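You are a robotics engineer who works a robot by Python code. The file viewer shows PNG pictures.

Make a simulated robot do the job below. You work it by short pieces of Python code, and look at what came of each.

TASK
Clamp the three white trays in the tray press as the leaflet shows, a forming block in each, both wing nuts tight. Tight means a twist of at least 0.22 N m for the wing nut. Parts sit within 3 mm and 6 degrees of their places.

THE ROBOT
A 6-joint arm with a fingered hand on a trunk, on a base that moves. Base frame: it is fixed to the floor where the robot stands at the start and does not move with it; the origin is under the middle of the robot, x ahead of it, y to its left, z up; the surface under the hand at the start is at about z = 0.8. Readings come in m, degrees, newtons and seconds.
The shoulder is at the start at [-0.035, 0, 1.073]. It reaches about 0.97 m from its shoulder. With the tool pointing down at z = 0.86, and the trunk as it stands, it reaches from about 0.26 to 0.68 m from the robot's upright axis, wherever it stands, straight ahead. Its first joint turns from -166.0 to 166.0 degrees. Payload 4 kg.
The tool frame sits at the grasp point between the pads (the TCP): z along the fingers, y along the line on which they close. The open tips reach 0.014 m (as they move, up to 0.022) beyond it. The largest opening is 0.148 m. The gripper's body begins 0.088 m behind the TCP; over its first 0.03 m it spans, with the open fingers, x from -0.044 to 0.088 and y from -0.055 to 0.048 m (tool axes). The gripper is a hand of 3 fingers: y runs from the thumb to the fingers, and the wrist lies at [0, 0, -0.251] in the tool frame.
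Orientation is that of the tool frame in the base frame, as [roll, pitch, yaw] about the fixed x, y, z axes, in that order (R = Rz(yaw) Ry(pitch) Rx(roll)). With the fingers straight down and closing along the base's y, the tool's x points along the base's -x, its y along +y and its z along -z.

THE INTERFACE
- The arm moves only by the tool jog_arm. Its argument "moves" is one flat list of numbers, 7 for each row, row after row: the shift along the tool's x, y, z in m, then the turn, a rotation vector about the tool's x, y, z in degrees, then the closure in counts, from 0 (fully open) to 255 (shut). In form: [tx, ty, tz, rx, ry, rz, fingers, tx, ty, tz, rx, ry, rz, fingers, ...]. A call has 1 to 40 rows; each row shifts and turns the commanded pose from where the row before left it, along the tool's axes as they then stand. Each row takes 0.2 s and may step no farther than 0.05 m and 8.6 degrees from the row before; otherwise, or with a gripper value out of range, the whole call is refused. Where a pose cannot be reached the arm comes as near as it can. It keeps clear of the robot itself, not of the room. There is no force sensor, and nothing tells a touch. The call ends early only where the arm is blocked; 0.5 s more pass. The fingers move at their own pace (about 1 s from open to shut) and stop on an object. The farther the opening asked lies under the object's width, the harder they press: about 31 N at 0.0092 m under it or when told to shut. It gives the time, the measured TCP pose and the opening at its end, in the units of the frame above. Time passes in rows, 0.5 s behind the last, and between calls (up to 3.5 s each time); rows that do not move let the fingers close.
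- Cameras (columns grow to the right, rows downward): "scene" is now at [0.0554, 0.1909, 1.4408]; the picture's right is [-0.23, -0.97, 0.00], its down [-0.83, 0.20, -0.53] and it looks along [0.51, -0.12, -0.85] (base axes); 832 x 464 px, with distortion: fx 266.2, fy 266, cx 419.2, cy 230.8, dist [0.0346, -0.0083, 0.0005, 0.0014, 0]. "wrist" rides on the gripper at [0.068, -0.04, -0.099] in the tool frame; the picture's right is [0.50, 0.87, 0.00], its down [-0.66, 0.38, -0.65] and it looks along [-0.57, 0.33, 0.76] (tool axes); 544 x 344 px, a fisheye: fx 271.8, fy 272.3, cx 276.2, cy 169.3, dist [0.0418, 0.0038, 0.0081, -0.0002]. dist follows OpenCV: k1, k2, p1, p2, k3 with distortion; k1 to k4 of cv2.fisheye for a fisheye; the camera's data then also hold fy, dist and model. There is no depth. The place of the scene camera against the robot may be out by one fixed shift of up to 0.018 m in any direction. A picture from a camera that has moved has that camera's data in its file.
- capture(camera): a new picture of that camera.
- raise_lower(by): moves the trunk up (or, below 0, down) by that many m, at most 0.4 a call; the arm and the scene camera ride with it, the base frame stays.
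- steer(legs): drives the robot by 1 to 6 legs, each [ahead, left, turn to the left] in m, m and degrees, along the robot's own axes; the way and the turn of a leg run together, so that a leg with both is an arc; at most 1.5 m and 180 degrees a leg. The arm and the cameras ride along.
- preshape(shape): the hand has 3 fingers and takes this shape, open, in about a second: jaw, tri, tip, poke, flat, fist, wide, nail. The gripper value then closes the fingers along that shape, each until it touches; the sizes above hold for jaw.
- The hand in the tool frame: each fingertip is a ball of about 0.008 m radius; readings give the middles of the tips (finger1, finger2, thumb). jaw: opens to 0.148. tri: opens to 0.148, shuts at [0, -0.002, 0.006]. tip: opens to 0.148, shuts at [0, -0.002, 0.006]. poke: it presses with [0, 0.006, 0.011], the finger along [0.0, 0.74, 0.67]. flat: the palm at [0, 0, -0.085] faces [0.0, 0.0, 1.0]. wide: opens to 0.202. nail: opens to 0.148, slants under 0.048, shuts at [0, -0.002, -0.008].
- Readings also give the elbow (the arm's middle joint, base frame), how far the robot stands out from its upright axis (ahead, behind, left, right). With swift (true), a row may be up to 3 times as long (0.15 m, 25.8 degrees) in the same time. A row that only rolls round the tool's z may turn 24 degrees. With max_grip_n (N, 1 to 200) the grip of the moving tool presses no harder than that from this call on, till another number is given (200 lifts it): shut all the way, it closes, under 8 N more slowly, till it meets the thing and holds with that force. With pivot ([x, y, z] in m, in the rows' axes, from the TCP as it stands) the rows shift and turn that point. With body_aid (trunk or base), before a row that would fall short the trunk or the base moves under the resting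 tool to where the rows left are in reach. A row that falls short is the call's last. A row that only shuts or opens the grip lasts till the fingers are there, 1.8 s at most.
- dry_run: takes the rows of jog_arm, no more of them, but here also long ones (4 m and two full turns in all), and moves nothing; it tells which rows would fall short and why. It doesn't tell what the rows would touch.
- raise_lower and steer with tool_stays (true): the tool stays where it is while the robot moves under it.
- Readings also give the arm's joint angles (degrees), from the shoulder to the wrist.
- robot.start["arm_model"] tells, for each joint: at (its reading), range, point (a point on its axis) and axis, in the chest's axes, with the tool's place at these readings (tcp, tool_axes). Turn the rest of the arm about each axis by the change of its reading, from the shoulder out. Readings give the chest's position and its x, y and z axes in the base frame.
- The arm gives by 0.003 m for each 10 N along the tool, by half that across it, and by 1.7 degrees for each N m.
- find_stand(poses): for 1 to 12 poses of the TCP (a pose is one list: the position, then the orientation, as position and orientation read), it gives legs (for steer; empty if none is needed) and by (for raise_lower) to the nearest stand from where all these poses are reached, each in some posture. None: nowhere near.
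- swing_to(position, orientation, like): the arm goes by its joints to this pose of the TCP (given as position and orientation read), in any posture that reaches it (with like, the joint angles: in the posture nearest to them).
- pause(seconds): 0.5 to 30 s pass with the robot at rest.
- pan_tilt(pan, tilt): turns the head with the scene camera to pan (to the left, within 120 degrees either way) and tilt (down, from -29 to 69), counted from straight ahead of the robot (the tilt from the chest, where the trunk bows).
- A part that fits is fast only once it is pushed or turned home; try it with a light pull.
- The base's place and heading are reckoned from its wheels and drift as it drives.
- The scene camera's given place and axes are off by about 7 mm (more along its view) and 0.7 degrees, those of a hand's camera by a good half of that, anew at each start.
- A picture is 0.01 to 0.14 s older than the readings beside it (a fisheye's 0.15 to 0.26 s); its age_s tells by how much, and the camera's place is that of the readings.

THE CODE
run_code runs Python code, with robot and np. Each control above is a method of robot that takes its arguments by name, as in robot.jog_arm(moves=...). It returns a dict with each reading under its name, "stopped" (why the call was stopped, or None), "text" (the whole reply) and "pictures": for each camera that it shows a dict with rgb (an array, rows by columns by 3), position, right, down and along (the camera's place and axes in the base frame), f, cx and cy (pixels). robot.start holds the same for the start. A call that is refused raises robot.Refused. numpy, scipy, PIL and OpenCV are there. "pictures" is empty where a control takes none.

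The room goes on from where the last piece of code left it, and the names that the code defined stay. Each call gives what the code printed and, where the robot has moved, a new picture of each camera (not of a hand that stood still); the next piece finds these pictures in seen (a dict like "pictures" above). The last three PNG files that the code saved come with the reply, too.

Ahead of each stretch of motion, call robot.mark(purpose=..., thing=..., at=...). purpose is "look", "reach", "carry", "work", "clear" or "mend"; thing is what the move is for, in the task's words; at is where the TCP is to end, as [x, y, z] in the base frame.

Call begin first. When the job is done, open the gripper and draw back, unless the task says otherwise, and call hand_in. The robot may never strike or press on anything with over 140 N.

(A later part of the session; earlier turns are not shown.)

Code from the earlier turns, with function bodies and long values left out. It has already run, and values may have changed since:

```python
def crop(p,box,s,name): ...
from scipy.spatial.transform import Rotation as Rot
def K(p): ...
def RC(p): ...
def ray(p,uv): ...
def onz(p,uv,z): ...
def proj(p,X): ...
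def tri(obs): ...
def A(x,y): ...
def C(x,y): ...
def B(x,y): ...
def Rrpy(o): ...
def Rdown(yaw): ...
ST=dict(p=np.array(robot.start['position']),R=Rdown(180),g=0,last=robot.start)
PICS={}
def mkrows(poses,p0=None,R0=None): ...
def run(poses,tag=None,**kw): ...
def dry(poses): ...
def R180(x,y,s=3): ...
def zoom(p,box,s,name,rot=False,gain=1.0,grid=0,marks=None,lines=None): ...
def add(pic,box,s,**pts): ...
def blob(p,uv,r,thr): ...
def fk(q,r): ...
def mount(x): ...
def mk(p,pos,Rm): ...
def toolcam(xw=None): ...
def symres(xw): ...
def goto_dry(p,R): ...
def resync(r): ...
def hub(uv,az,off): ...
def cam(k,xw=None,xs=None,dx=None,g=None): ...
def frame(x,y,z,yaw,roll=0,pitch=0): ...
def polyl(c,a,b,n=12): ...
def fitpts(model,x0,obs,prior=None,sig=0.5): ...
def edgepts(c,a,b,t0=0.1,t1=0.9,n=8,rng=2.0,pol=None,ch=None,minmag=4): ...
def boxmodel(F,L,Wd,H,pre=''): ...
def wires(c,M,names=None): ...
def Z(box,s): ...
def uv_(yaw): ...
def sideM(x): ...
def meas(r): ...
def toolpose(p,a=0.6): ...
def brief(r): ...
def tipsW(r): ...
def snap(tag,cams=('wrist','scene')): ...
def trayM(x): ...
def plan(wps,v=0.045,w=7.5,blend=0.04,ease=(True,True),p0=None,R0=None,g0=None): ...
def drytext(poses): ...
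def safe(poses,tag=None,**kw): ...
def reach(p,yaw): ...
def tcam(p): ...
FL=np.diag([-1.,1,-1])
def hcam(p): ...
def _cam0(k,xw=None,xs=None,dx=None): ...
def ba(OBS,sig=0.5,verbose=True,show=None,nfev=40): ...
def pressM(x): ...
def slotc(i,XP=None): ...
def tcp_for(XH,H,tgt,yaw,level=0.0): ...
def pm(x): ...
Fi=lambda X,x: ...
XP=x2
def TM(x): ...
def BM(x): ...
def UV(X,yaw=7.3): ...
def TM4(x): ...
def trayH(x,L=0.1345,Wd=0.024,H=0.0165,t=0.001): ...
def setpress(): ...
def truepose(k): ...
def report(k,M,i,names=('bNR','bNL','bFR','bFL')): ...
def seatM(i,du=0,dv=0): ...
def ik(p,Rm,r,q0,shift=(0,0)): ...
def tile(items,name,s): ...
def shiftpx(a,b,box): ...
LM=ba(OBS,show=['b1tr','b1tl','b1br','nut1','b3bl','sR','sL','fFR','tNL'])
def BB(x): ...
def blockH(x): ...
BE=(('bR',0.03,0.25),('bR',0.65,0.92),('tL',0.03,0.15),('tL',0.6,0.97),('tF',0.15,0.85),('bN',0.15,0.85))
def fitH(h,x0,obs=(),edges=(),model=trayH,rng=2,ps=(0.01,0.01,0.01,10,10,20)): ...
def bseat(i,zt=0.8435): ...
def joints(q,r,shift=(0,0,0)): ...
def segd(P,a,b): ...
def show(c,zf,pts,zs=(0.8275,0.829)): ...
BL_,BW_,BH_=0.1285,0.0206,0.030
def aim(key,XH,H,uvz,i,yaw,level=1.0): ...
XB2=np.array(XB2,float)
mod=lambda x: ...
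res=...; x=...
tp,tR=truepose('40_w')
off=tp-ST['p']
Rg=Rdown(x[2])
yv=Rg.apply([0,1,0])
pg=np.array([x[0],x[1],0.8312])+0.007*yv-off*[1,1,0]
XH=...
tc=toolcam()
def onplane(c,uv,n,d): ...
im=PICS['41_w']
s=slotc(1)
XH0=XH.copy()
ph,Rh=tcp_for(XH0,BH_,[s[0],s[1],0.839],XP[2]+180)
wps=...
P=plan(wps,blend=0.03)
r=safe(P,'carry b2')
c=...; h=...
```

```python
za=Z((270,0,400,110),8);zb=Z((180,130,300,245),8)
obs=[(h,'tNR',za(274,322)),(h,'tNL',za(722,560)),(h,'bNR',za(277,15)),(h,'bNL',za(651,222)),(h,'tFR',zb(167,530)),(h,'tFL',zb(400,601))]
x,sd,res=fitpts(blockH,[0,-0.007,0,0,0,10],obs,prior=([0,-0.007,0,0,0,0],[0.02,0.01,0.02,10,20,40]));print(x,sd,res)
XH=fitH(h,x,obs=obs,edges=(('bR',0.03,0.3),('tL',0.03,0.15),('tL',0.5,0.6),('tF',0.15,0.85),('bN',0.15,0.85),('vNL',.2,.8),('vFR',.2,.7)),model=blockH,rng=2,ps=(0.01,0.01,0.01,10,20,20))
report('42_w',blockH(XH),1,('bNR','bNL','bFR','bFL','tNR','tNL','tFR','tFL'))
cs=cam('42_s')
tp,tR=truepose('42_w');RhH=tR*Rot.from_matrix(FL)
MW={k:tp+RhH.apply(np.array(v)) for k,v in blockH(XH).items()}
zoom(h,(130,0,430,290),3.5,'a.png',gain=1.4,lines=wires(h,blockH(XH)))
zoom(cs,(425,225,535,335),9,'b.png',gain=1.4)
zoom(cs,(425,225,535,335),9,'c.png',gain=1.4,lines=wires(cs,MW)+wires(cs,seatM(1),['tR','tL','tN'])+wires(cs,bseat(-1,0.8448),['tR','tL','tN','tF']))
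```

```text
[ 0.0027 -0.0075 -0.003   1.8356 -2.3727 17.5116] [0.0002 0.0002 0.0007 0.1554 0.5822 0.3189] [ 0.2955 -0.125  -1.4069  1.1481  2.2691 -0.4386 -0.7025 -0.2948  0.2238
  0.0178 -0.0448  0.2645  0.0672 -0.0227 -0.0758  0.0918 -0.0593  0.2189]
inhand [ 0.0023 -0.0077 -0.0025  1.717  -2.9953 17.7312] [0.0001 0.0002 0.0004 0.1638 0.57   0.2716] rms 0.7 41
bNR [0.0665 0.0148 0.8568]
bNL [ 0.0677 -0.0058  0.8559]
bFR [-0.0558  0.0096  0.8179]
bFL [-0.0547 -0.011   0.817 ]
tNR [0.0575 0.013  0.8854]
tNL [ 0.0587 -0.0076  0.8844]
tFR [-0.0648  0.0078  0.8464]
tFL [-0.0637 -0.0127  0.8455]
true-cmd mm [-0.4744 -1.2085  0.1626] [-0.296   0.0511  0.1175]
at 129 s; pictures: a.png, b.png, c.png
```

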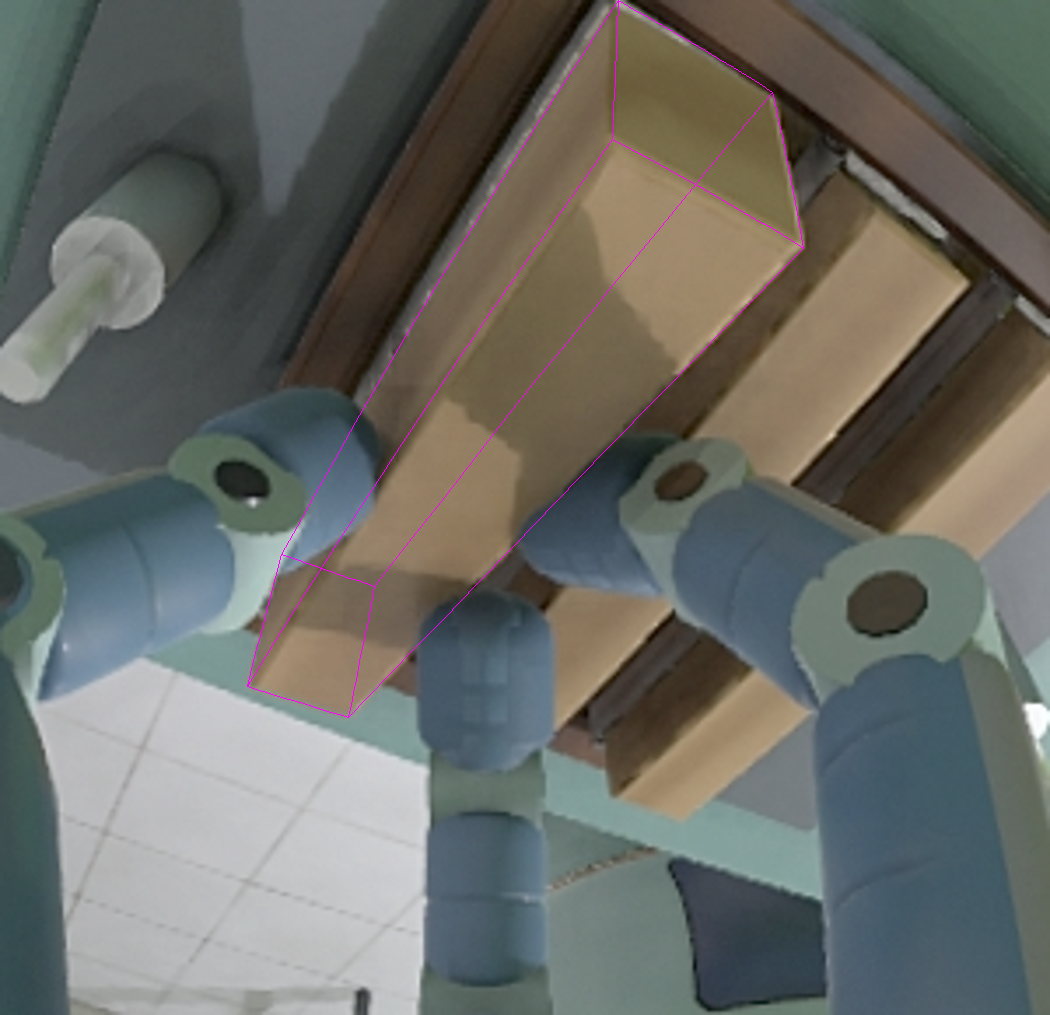

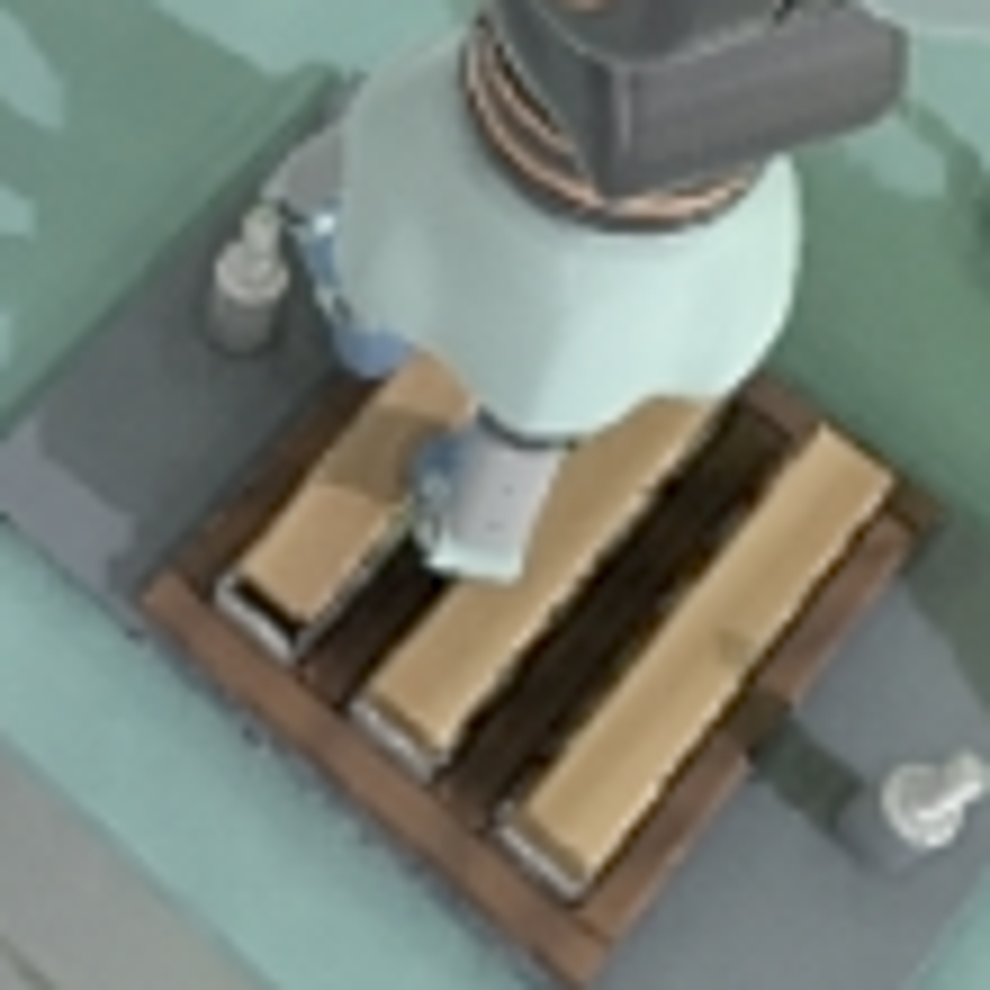

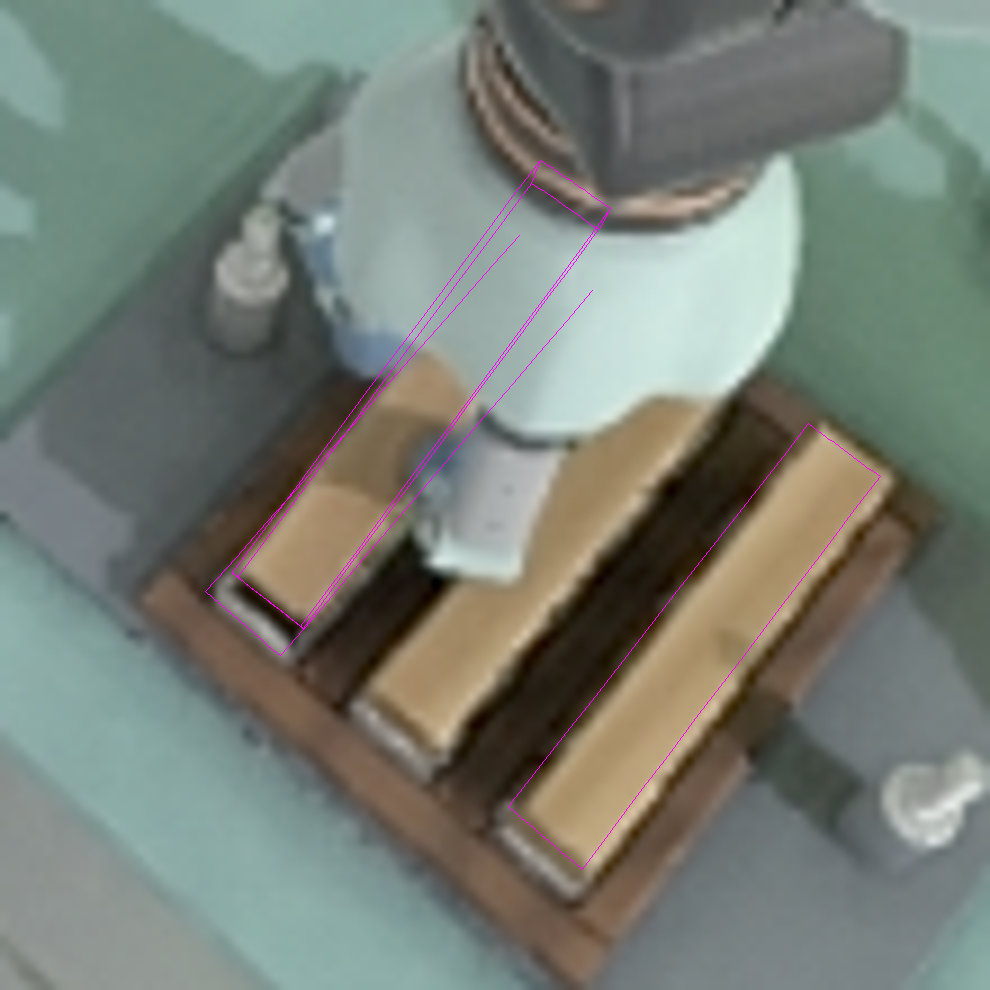

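```python
def show(c,zf,pts,zs=(0.829,),i=0):
    for n,p in pts: print(n,[np.round((Fi(onz(c,zf(*p),z_),XP)[:2]-[0,i*XP[6]])*1000,1) for z_ in zs])
print('42');show(c,za,[('L',(200,128)),('L',(115,255)),('L',(20,415)),('FLc',(287,3)),('F',(330,17)),('F',(440,88))],i=1)
z42=Z((130,0,430,290),3.5);show(c,z42,[('L',(428,297)),('L',(392,358))],i=1);show(c,zb,[('NL',(200,362))],i=1)
show(c,za,[('B0 tFL',(880,478))],zs=(0.8448,));show(c,z42,[('B0 tFR',(971,286))],zs=(0.8448,));show(c,z42,[('B1 tNR',(684,821)),('B1 tNL',(613,795))],zs=(0.8448,),i=-1)
show(c,z42,[('sL',(20,372))],zs=(0.8765,));show(c,z42,[('svL',(108,272))],zs=(0.8444,))
c9=cam('39_w');zoom(c9,(130,0,350,185),5,'a.png',gain=1.4,grid=10)
zoom(c,(120,30,260,130),7,'b.png',gain=1.5,grid=10)
```

```text
42
L [array([56. , 11.2])]
L [array([46.5, 11.4])]
L [array([34.4, 11.1])]
FLc [array([65.2, 11. ])]
F [array([65.9,  8.4])]
F [array([65.9,  0.4])]
L [array([13. , 11.2])]
L [array([ 0.7, 11.2])]
NL [array([-62.5,   9. ])]
B0 tFL [array([63.1, 11.6])]
B0 tFR [array([63.2, -8.2])]
B1 tNR [array([-59.1,  -6.2])]
B1 tNL [array([-58.8,  13.4])]
sL [array([ 3.4, 97.6])]
svL [array([ 1.6, 97.9])]
at 129 s; pictures: a.png, b.png
```

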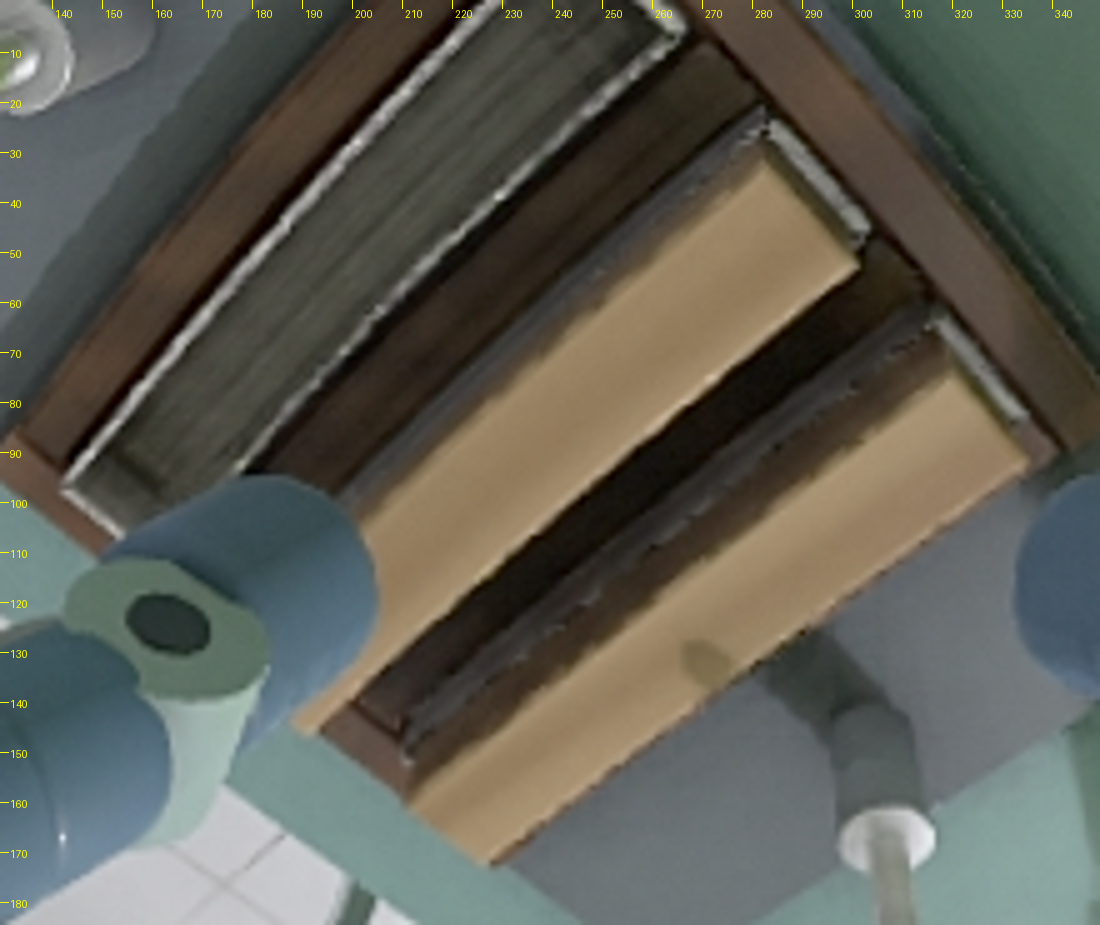

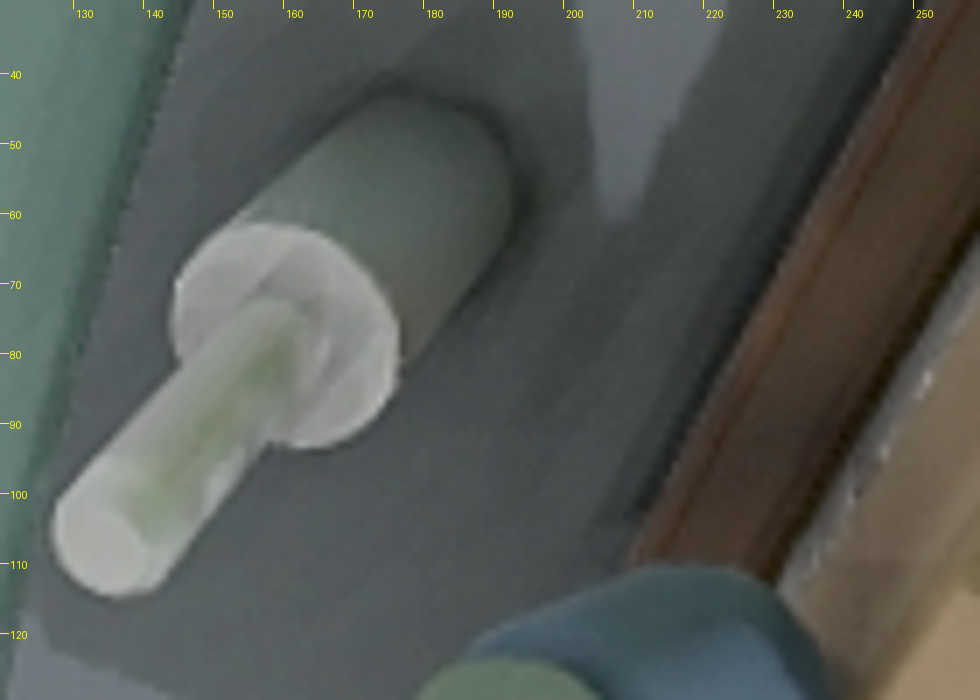

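```python
snap('42b');h=hcam(PICS['42b_w']);c=cam('42b_w')
print(PICS['42b_w'].get('age_s'),PICS['42_w'].get('age_s'),np.abs(PICS['42b_w']['rgb'].astype(float)-PICS['42_w']['rgb']).mean(),PICS['42b_w']['position'],PICS['42_w']['position'])
zoom(h,(130,0,430,290),3.5,'a.png',gain=1.4,lines=wires(h,blockH(XH))+wires(c,seatM(1),['tR','tL','tN','tF'])+wires(c,bseat(0,0.8448),['tR','tL','tN','tF'])+wires(c,bseat(-1,0.8448),['tR','tL','tN','tF']),marks=[proj(c,LM['sL']),proj(c,LM['svL'])])
zoom(h,(270,0,400,110),8,'b.png',gain=1.5,grid=10)
zoom(h,(180,130,300,245),8,'c.png',gain=1.5,grid=10)
```

```text
0.194 0.194 4.387133777929777 [0.3136 0.5262 0.9672] [0.3136 0.5262 0.9672]
at 129 s; pictures: a.png, b.png, c.png
```

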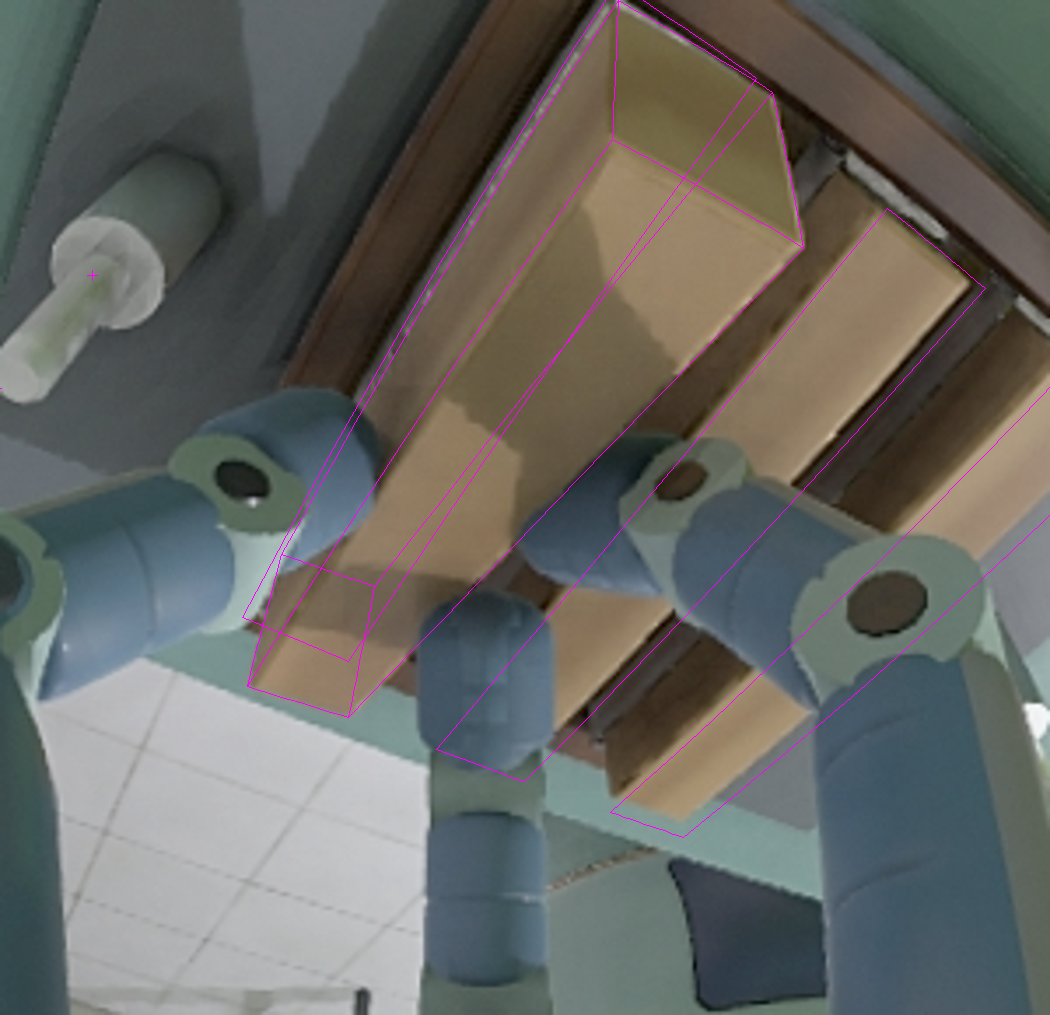

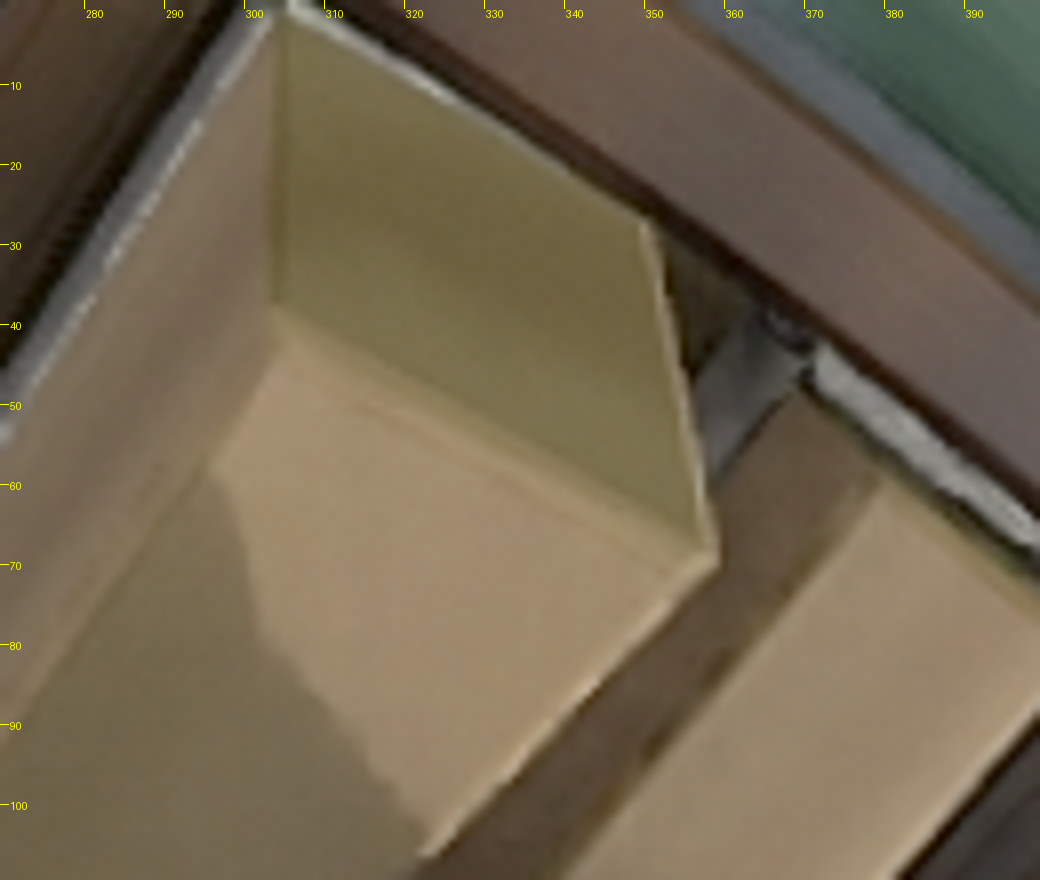

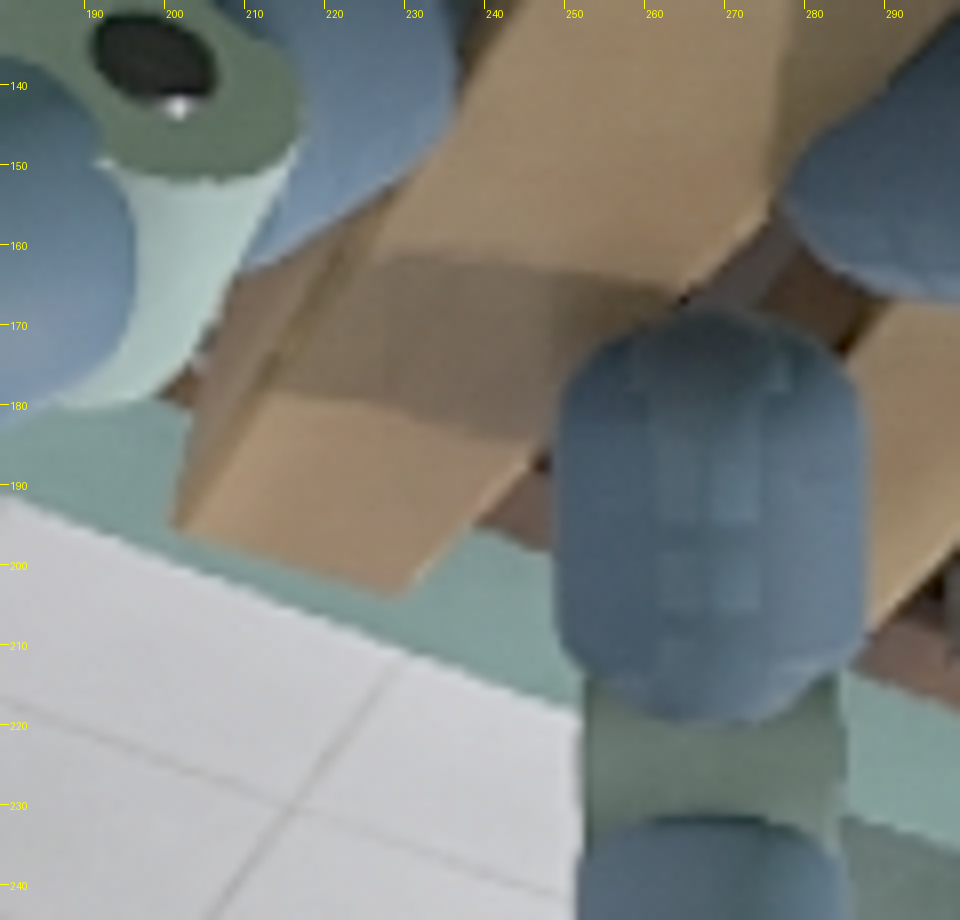

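```python
r=robot.pause(seconds=0.5);ST['last']=r;brief(r)
snap('43');h=hcam(PICS['43_w']);c=cam('43_w')
zoom(h,(120,0,430,290),3.5,'a.png',gain=1.4,lines=wires(h,blockH(XH))+wires(c,seatM(1),['tR','tL','tN','tF'])+wires(c,bseat(0,0.8448),['tR','tL','tN','tF'])+wires(c,bseat(-1,0.8448),['tR','tL','tN','tF']),marks=[proj(c,LM['sL']),proj(c,LM['svL'])])
zoom(h,(270,0,400,110),8,'b.png',gain=1.5,grid=10)
zoom(h,(180,130,300,245),8,'c.png',gain=1.5,grid=10)
```

```text
t 129.7 stop None pos [0.2525 0.4781 0.8682] ori [179.7   0.1   7.6] open 0.026 q [-34.0, 16.3, 0.0, 125.3, -10.7, 31.1, 150.1]
   err mm [-0.9 -1.9  0.4] deg [-0.3  0.1  0.1] tips [[0.01, 0.0084, 0.0058], [-0.0151, 0.0077, 0.004], [-0.0002, -0.024, 0.0062]] chest [0.0138, 0.1318, 1.0775]
at 130 s; pictures: scene, wrist, a.png, b.png, c.png
```

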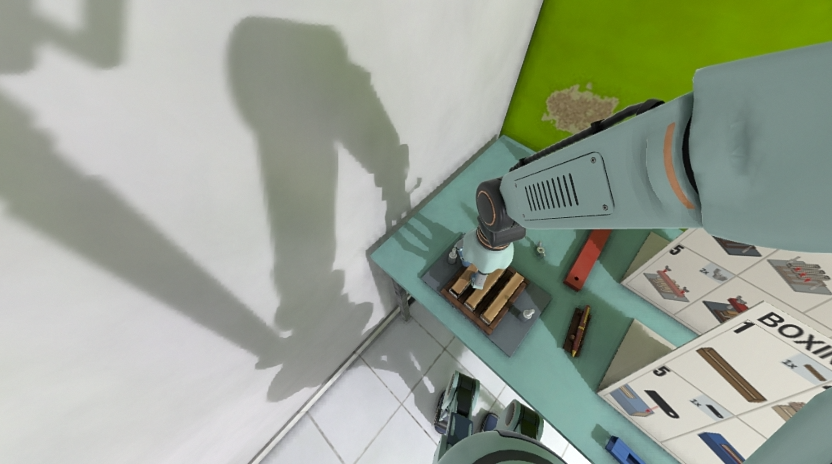

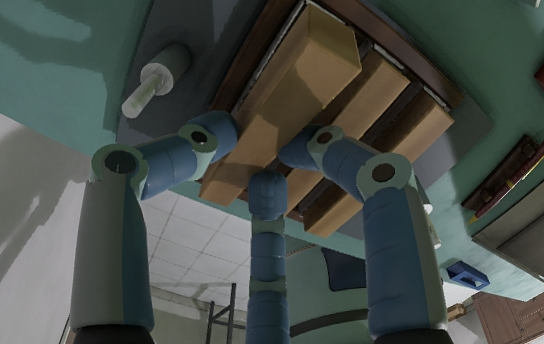

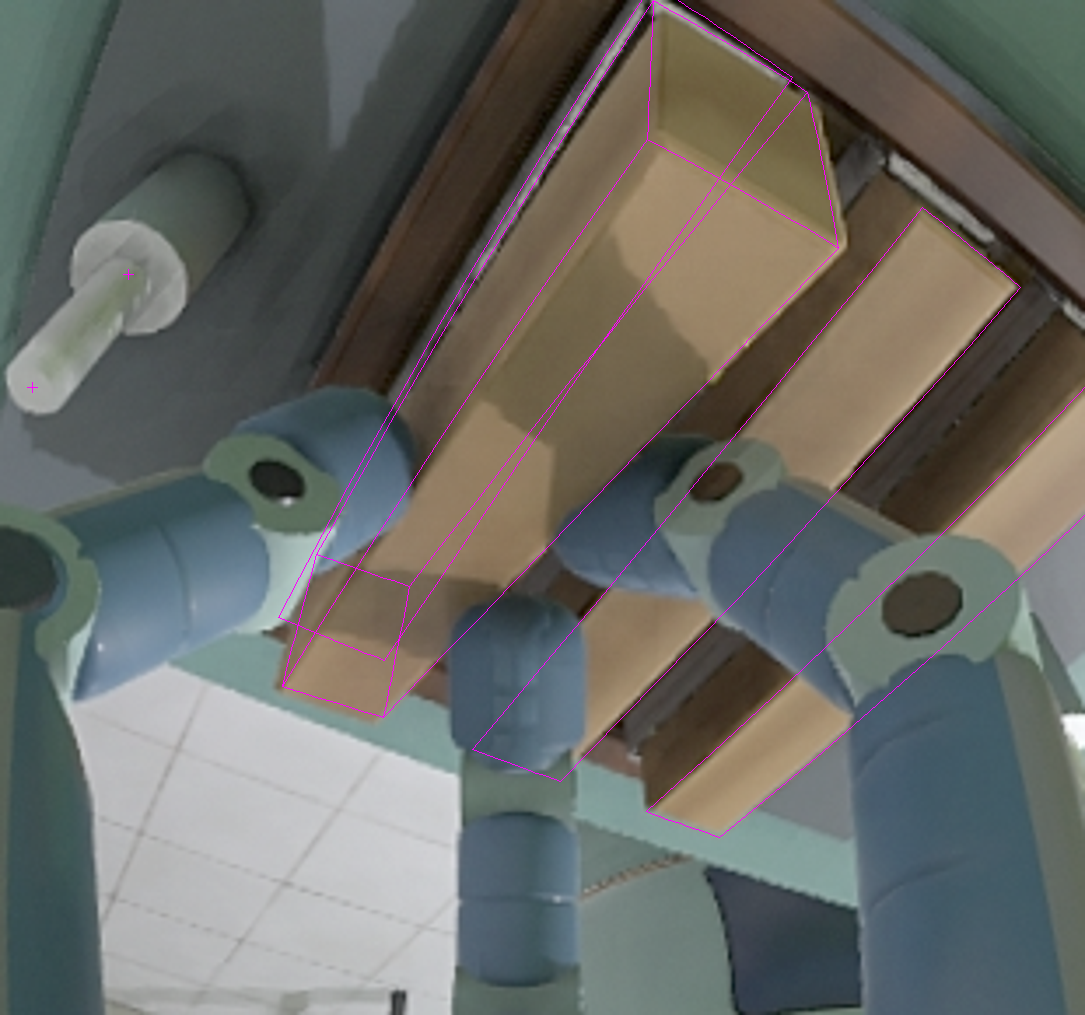

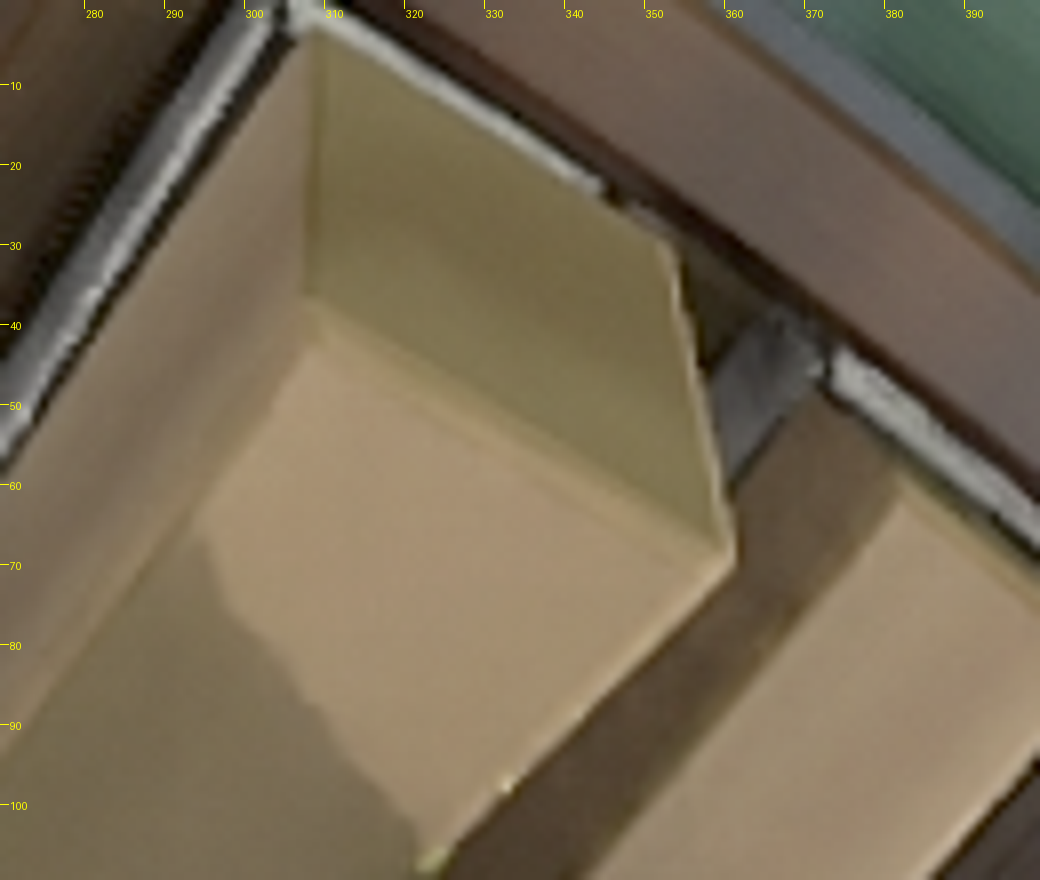

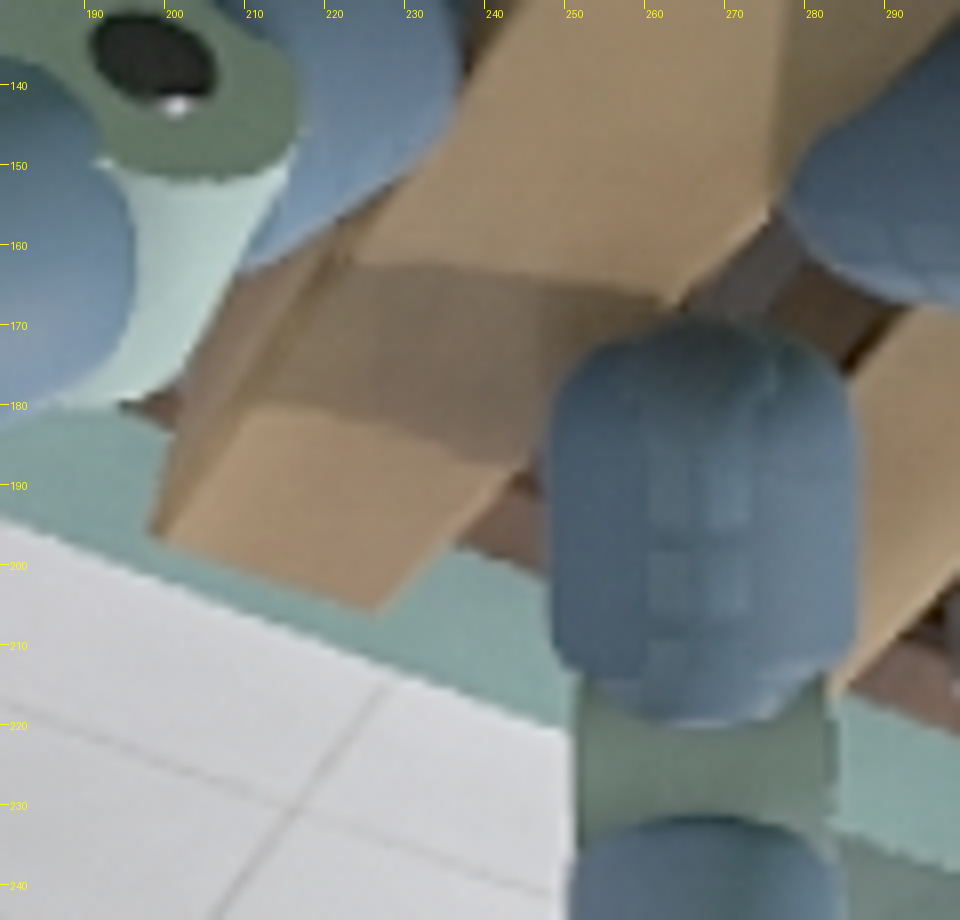

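```python
obs=[(h,'tNR',za(306,316)),(h,'tNL',za(740,563)),(h,'bNR',za(310,26)),(h,'bNL',za(677,249)),(h,'tFR',zb(146,533)),(h,'tFL',zb(378,616))]
BE3=(('bR',0.03,0.25),('tL',0.03,0.15),('tL',0.7,0.95),('tF',0.15,0.85),('bN',0.15,0.85),('vNL',.2,.8),('vFR',.1,.5))
XH=fitH(h,XH,obs=obs,edges=BE3,model=blockH,rng=2,ps=(0.01,0.01,0.01,10,20,20))
report('43_w',blockH(XH),1,('bNR','bNL','bFR','bFL','tNR','tNL','tFR','tFL'))
show(c,za,[('L',(190,140)),('L',(90,295)),('L',(15,420)),('FLc',(290,5)),('F',(400,62)),('F',(520,137)),('FRc',(603,188))],i=1,zs=(0.828,0.830))
zoom(h,(170,0,400,230),4.5,'a.png',gain=1.4,lines=wires(h,blockH(XH)))
```

```text
inhand [ 0.002  -0.0081 -0.0016  0.6854 -1.9215 16.6848] [0.0001 0.0001 0.0003 0.1012 0.3916 0.1719] rms 0.86 44
bNR [0.0669 0.0134 0.8563]
bNL [ 0.0676 -0.0072  0.8557]
bFR [-0.0562  0.0106  0.8196]
bFL [-0.0555 -0.01    0.819 ]
tNR [0.0584 0.0123 0.885 ]
tNL [ 0.059  -0.0082  0.8844]
tFR [-0.0647  0.0095  0.8484]
tFL [-0.0641 -0.0111  0.8478]
true-cmd mm [-0.5627 -1.1527  0.2343] [-0.242   0.0759  0.0789]
L [array([54.8, 11.3]), array([55. , 11.5])]
L [array([43.2, 11.3]), array([43.6, 11.6])]
L [array([33.6, 11.1]), array([34.2, 11.4])]
FLc [array([65.1, 10.7]), array([65.2, 11. ])]
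F [array([65.8,  3.2]), array([65.9,  3.6])]
F [array([66.1, -5.6]), array([66.1, -5.1])]
FRc [array([ 66.4, -11.8]), array([ 66.5, -11.2])]
at 130 s; pictures: a.png
```

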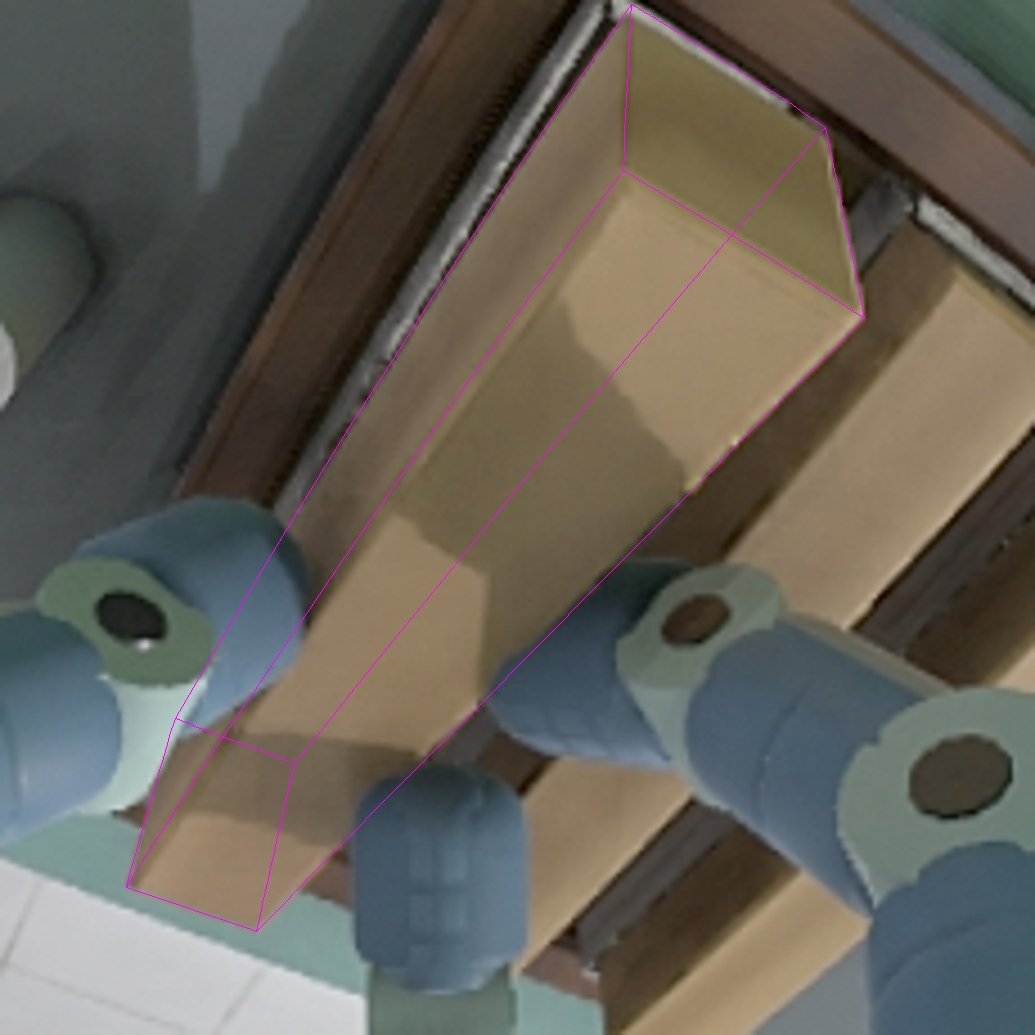

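```python
def pose_low(key,XH,u,v,z,th,yaw=0.0,roll=0.0,i=1):
    Ro=Rot.from_euler('xyz',[XH[4],XH[5],XH[3]],degrees=True);b=np.array(XH[:3])+Ro.apply([BL_/2,0,-BH_])
    Rb=Rot.from_euler('xyz',[roll,th,XP[2]+180+yaw],degrees=True);Rh=Rb*Ro.inv()
    p=frame(XP[0],XP[1],0,XP[2])([u,i*XP[6]+v,z])-Rh.apply(b);R=Rh*Rot.from_matrix(FL)
    tp,tR=truepose(key);pc,Rc=PICS[key]['cmd']
    return p-(tp-pc),(tR*Rc.inv()).inv()*R
P=[]
for u,z,th,yw,ro in ((-0.0568,0.8205,15.3,0.7,-1.0),(-0.0585,0.8212,12.8,0.15,-0.3),(-0.0605,0.8215,10,0,0),(-0.0622,0.8215,7.4,0,0),(-0.063,0.8215,6,0,0),(-0.063,0.8215,6,0,0)):
    p,R=pose_low('43_w',XH,u,-0.0001,z,th,yw,ro);P.append((p,R,255));print(p-ST['p'],R.as_euler('xyz',degrees=True))
robot.mark(purpose='carry',thing='forming block',at=[round(float(x),4) for x in pose_low('43_w',XH,-0.0641,0,0.815,0)[0]])
r=safe(P,'b2 level')
if r:
    snap('44');h=hcam(PICS['44_w']);c=cam('44_w')
    zoom(h,(120,0,430,290),3.5,'a.png',gain=1.4,lines=wires(h,blockH(XH))+wires(c,seatM(1),['tR','tL','tN','tF'])+wires(c,bseat(0,0.8448),['tR','tL','tN','tF'])+wires(c,bseat(-1,0.8448),['tR','tL','tN','tF']),marks=[proj(c,LM['sL']),proj(c,LM['svL'])])
    zoom(h,(270,0,400,110),8,'b.png',gain=1.5,grid=10)
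    zoom(h,(180,130,300,245),8,'c.png',gain=1.5,grid=10)
```

```text
[ 0.0001 -0.0006  0.    ] [179.3261   1.2685   6.6406]
[ 0.0003 -0.0007 -0.0016] [178.6023   3.7587   5.8976]
[ 0.0004 -0.0007 -0.0042] [178.2497   6.5529   5.6674]
[ 0.0006 -0.0007 -0.007 ] [178.1939   9.1523   5.6703]
[ 0.0007 -0.0006 -0.0085] [178.1638  10.5519   5.6707]
[ 0.0007 -0.0006 -0.0085] [178.1638  10.5519   5.6707]
t 131.0 stop None pos [0.2542 0.4787 0.8592] ori [178.3  10.4   5.7] open 0.026 q [-29.3, 21.0, 0.0, 118.8, 2.9, 39.9, 135.9]
   err mm [ 0.  -0.7 -0.1] deg [ 0.2 -0.2  0. ] tips [[0.01, 0.0084, 0.0058], [-0.0151, 0.0077, 0.004], [-0.0002, -0.024, 0.0062]] chest [0.014, 0.1319, 1.0775]
at 131 s; pictures: scene, wrist, a.png, b.png, c.png
```

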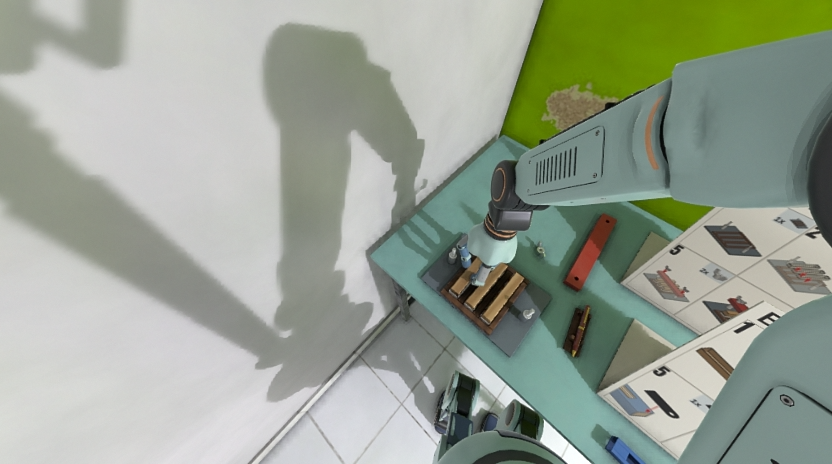

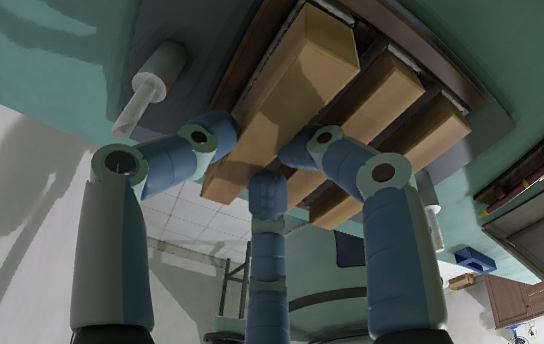

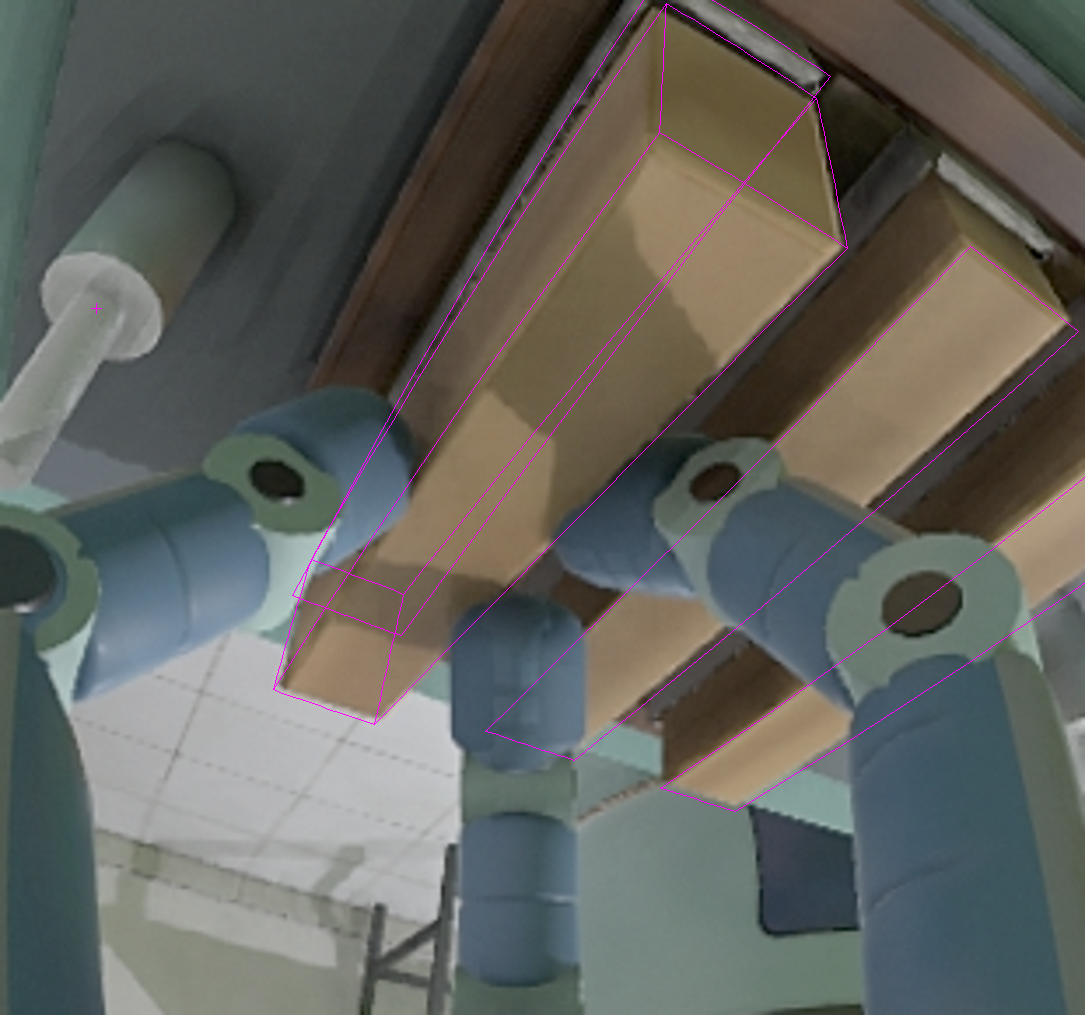

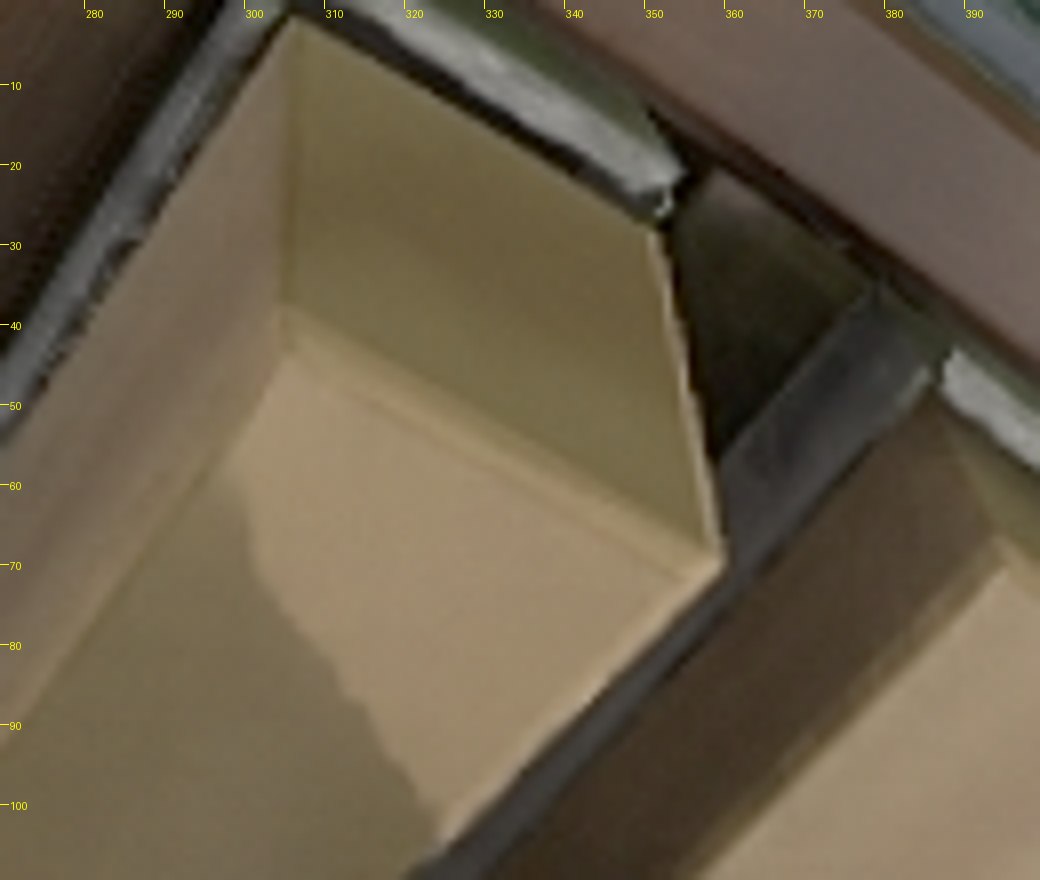

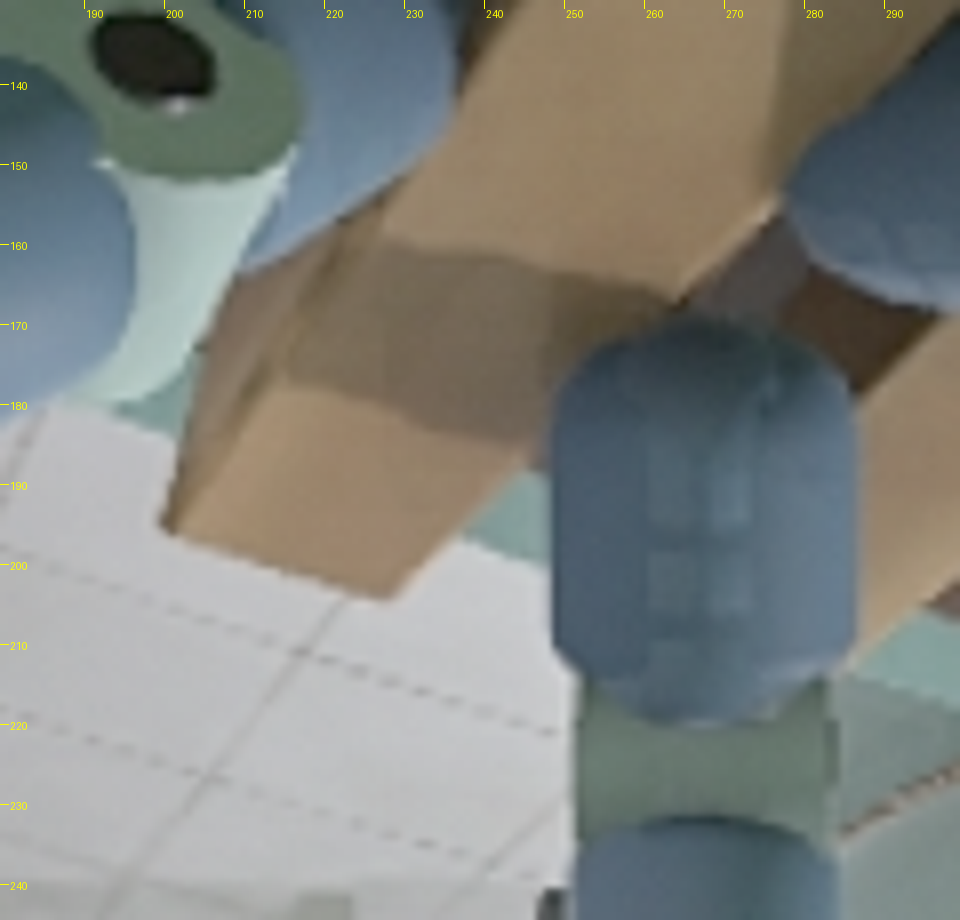

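```python
obs=[(h,'tNR',za(281,324)),(h,'tNL',za(726,567)),(h,'bNR',za(290,12)),(h,'bNL',za(657,228)),(h,'tFR',zb(157,531)),(h,'tFL',zb(391,604))]
XH=fitH(h,XH,obs=obs,edges=BE3,model=blockH,rng=2,ps=(0.01,0.01,0.01,10,20,20))
report('44_w',blockH(XH),1,('bNR','bNL','bFR','bFL','tNR','tNL','tFR','tFL'))
show(c,za,[('L',(225,65)),('L',(120,230)),('L',(20,390)),('Fin',(400,40)),('Fin',(610,178)),('FRc',(668,200))],i=1,zs=(0.828,0.830))
show(c,za,[('bNR',(290,12)),('bNL',(657,228)),('bN',(470,118))],i=1,zs=(0.835,0.8365))
```

```text
inhand [ 0.002  -0.0082 -0.0016  1.4475 -2.385  17.6888] [0.0001 0.0001 0.0003 0.1046 0.3411 0.1654] rms 0.65 43
bNR [0.0658 0.0122 0.8363]
bNL [ 0.0661 -0.0084  0.836 ]
bFR [-0.0617  0.0107  0.8201]
bFL [-0.0614 -0.0099  0.8198]
tNR [0.062  0.0116 0.8661]
tNL [ 0.0623 -0.009   0.8657]
tFR [-0.0655  0.0101  0.8499]
tFL [-0.0652 -0.0105  0.8495]
true-cmd mm [ 0.0287 -0.4311 -0.0518] [ 0.1463 -0.1432  0.0209]
L [array([58.8, 12.2]), array([59.3, 12.5])]
L [array([47.9, 12.2]), array([48.6, 12.5])]
L [array([36.6, 12.2]), array([37.5, 12.5])]
Fin [array([64.7,  5.4]), array([65.1,  5.8])]
Fin [array([64.5, -8.1]), array([64.9, -7.4])]
FRc [array([ 65.3, -11.4]), array([ 65.7, -10.6])]
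bNR [array([64.6, 12.1]), array([64.9, 12.4])]
bNL [array([65.2, -9.3]), array([65.6, -8.7])]
bN [array([64.7,  1.9]), array([65.1,  2.3])]
at 131 s; pictures: none, as the robot has not moved
```

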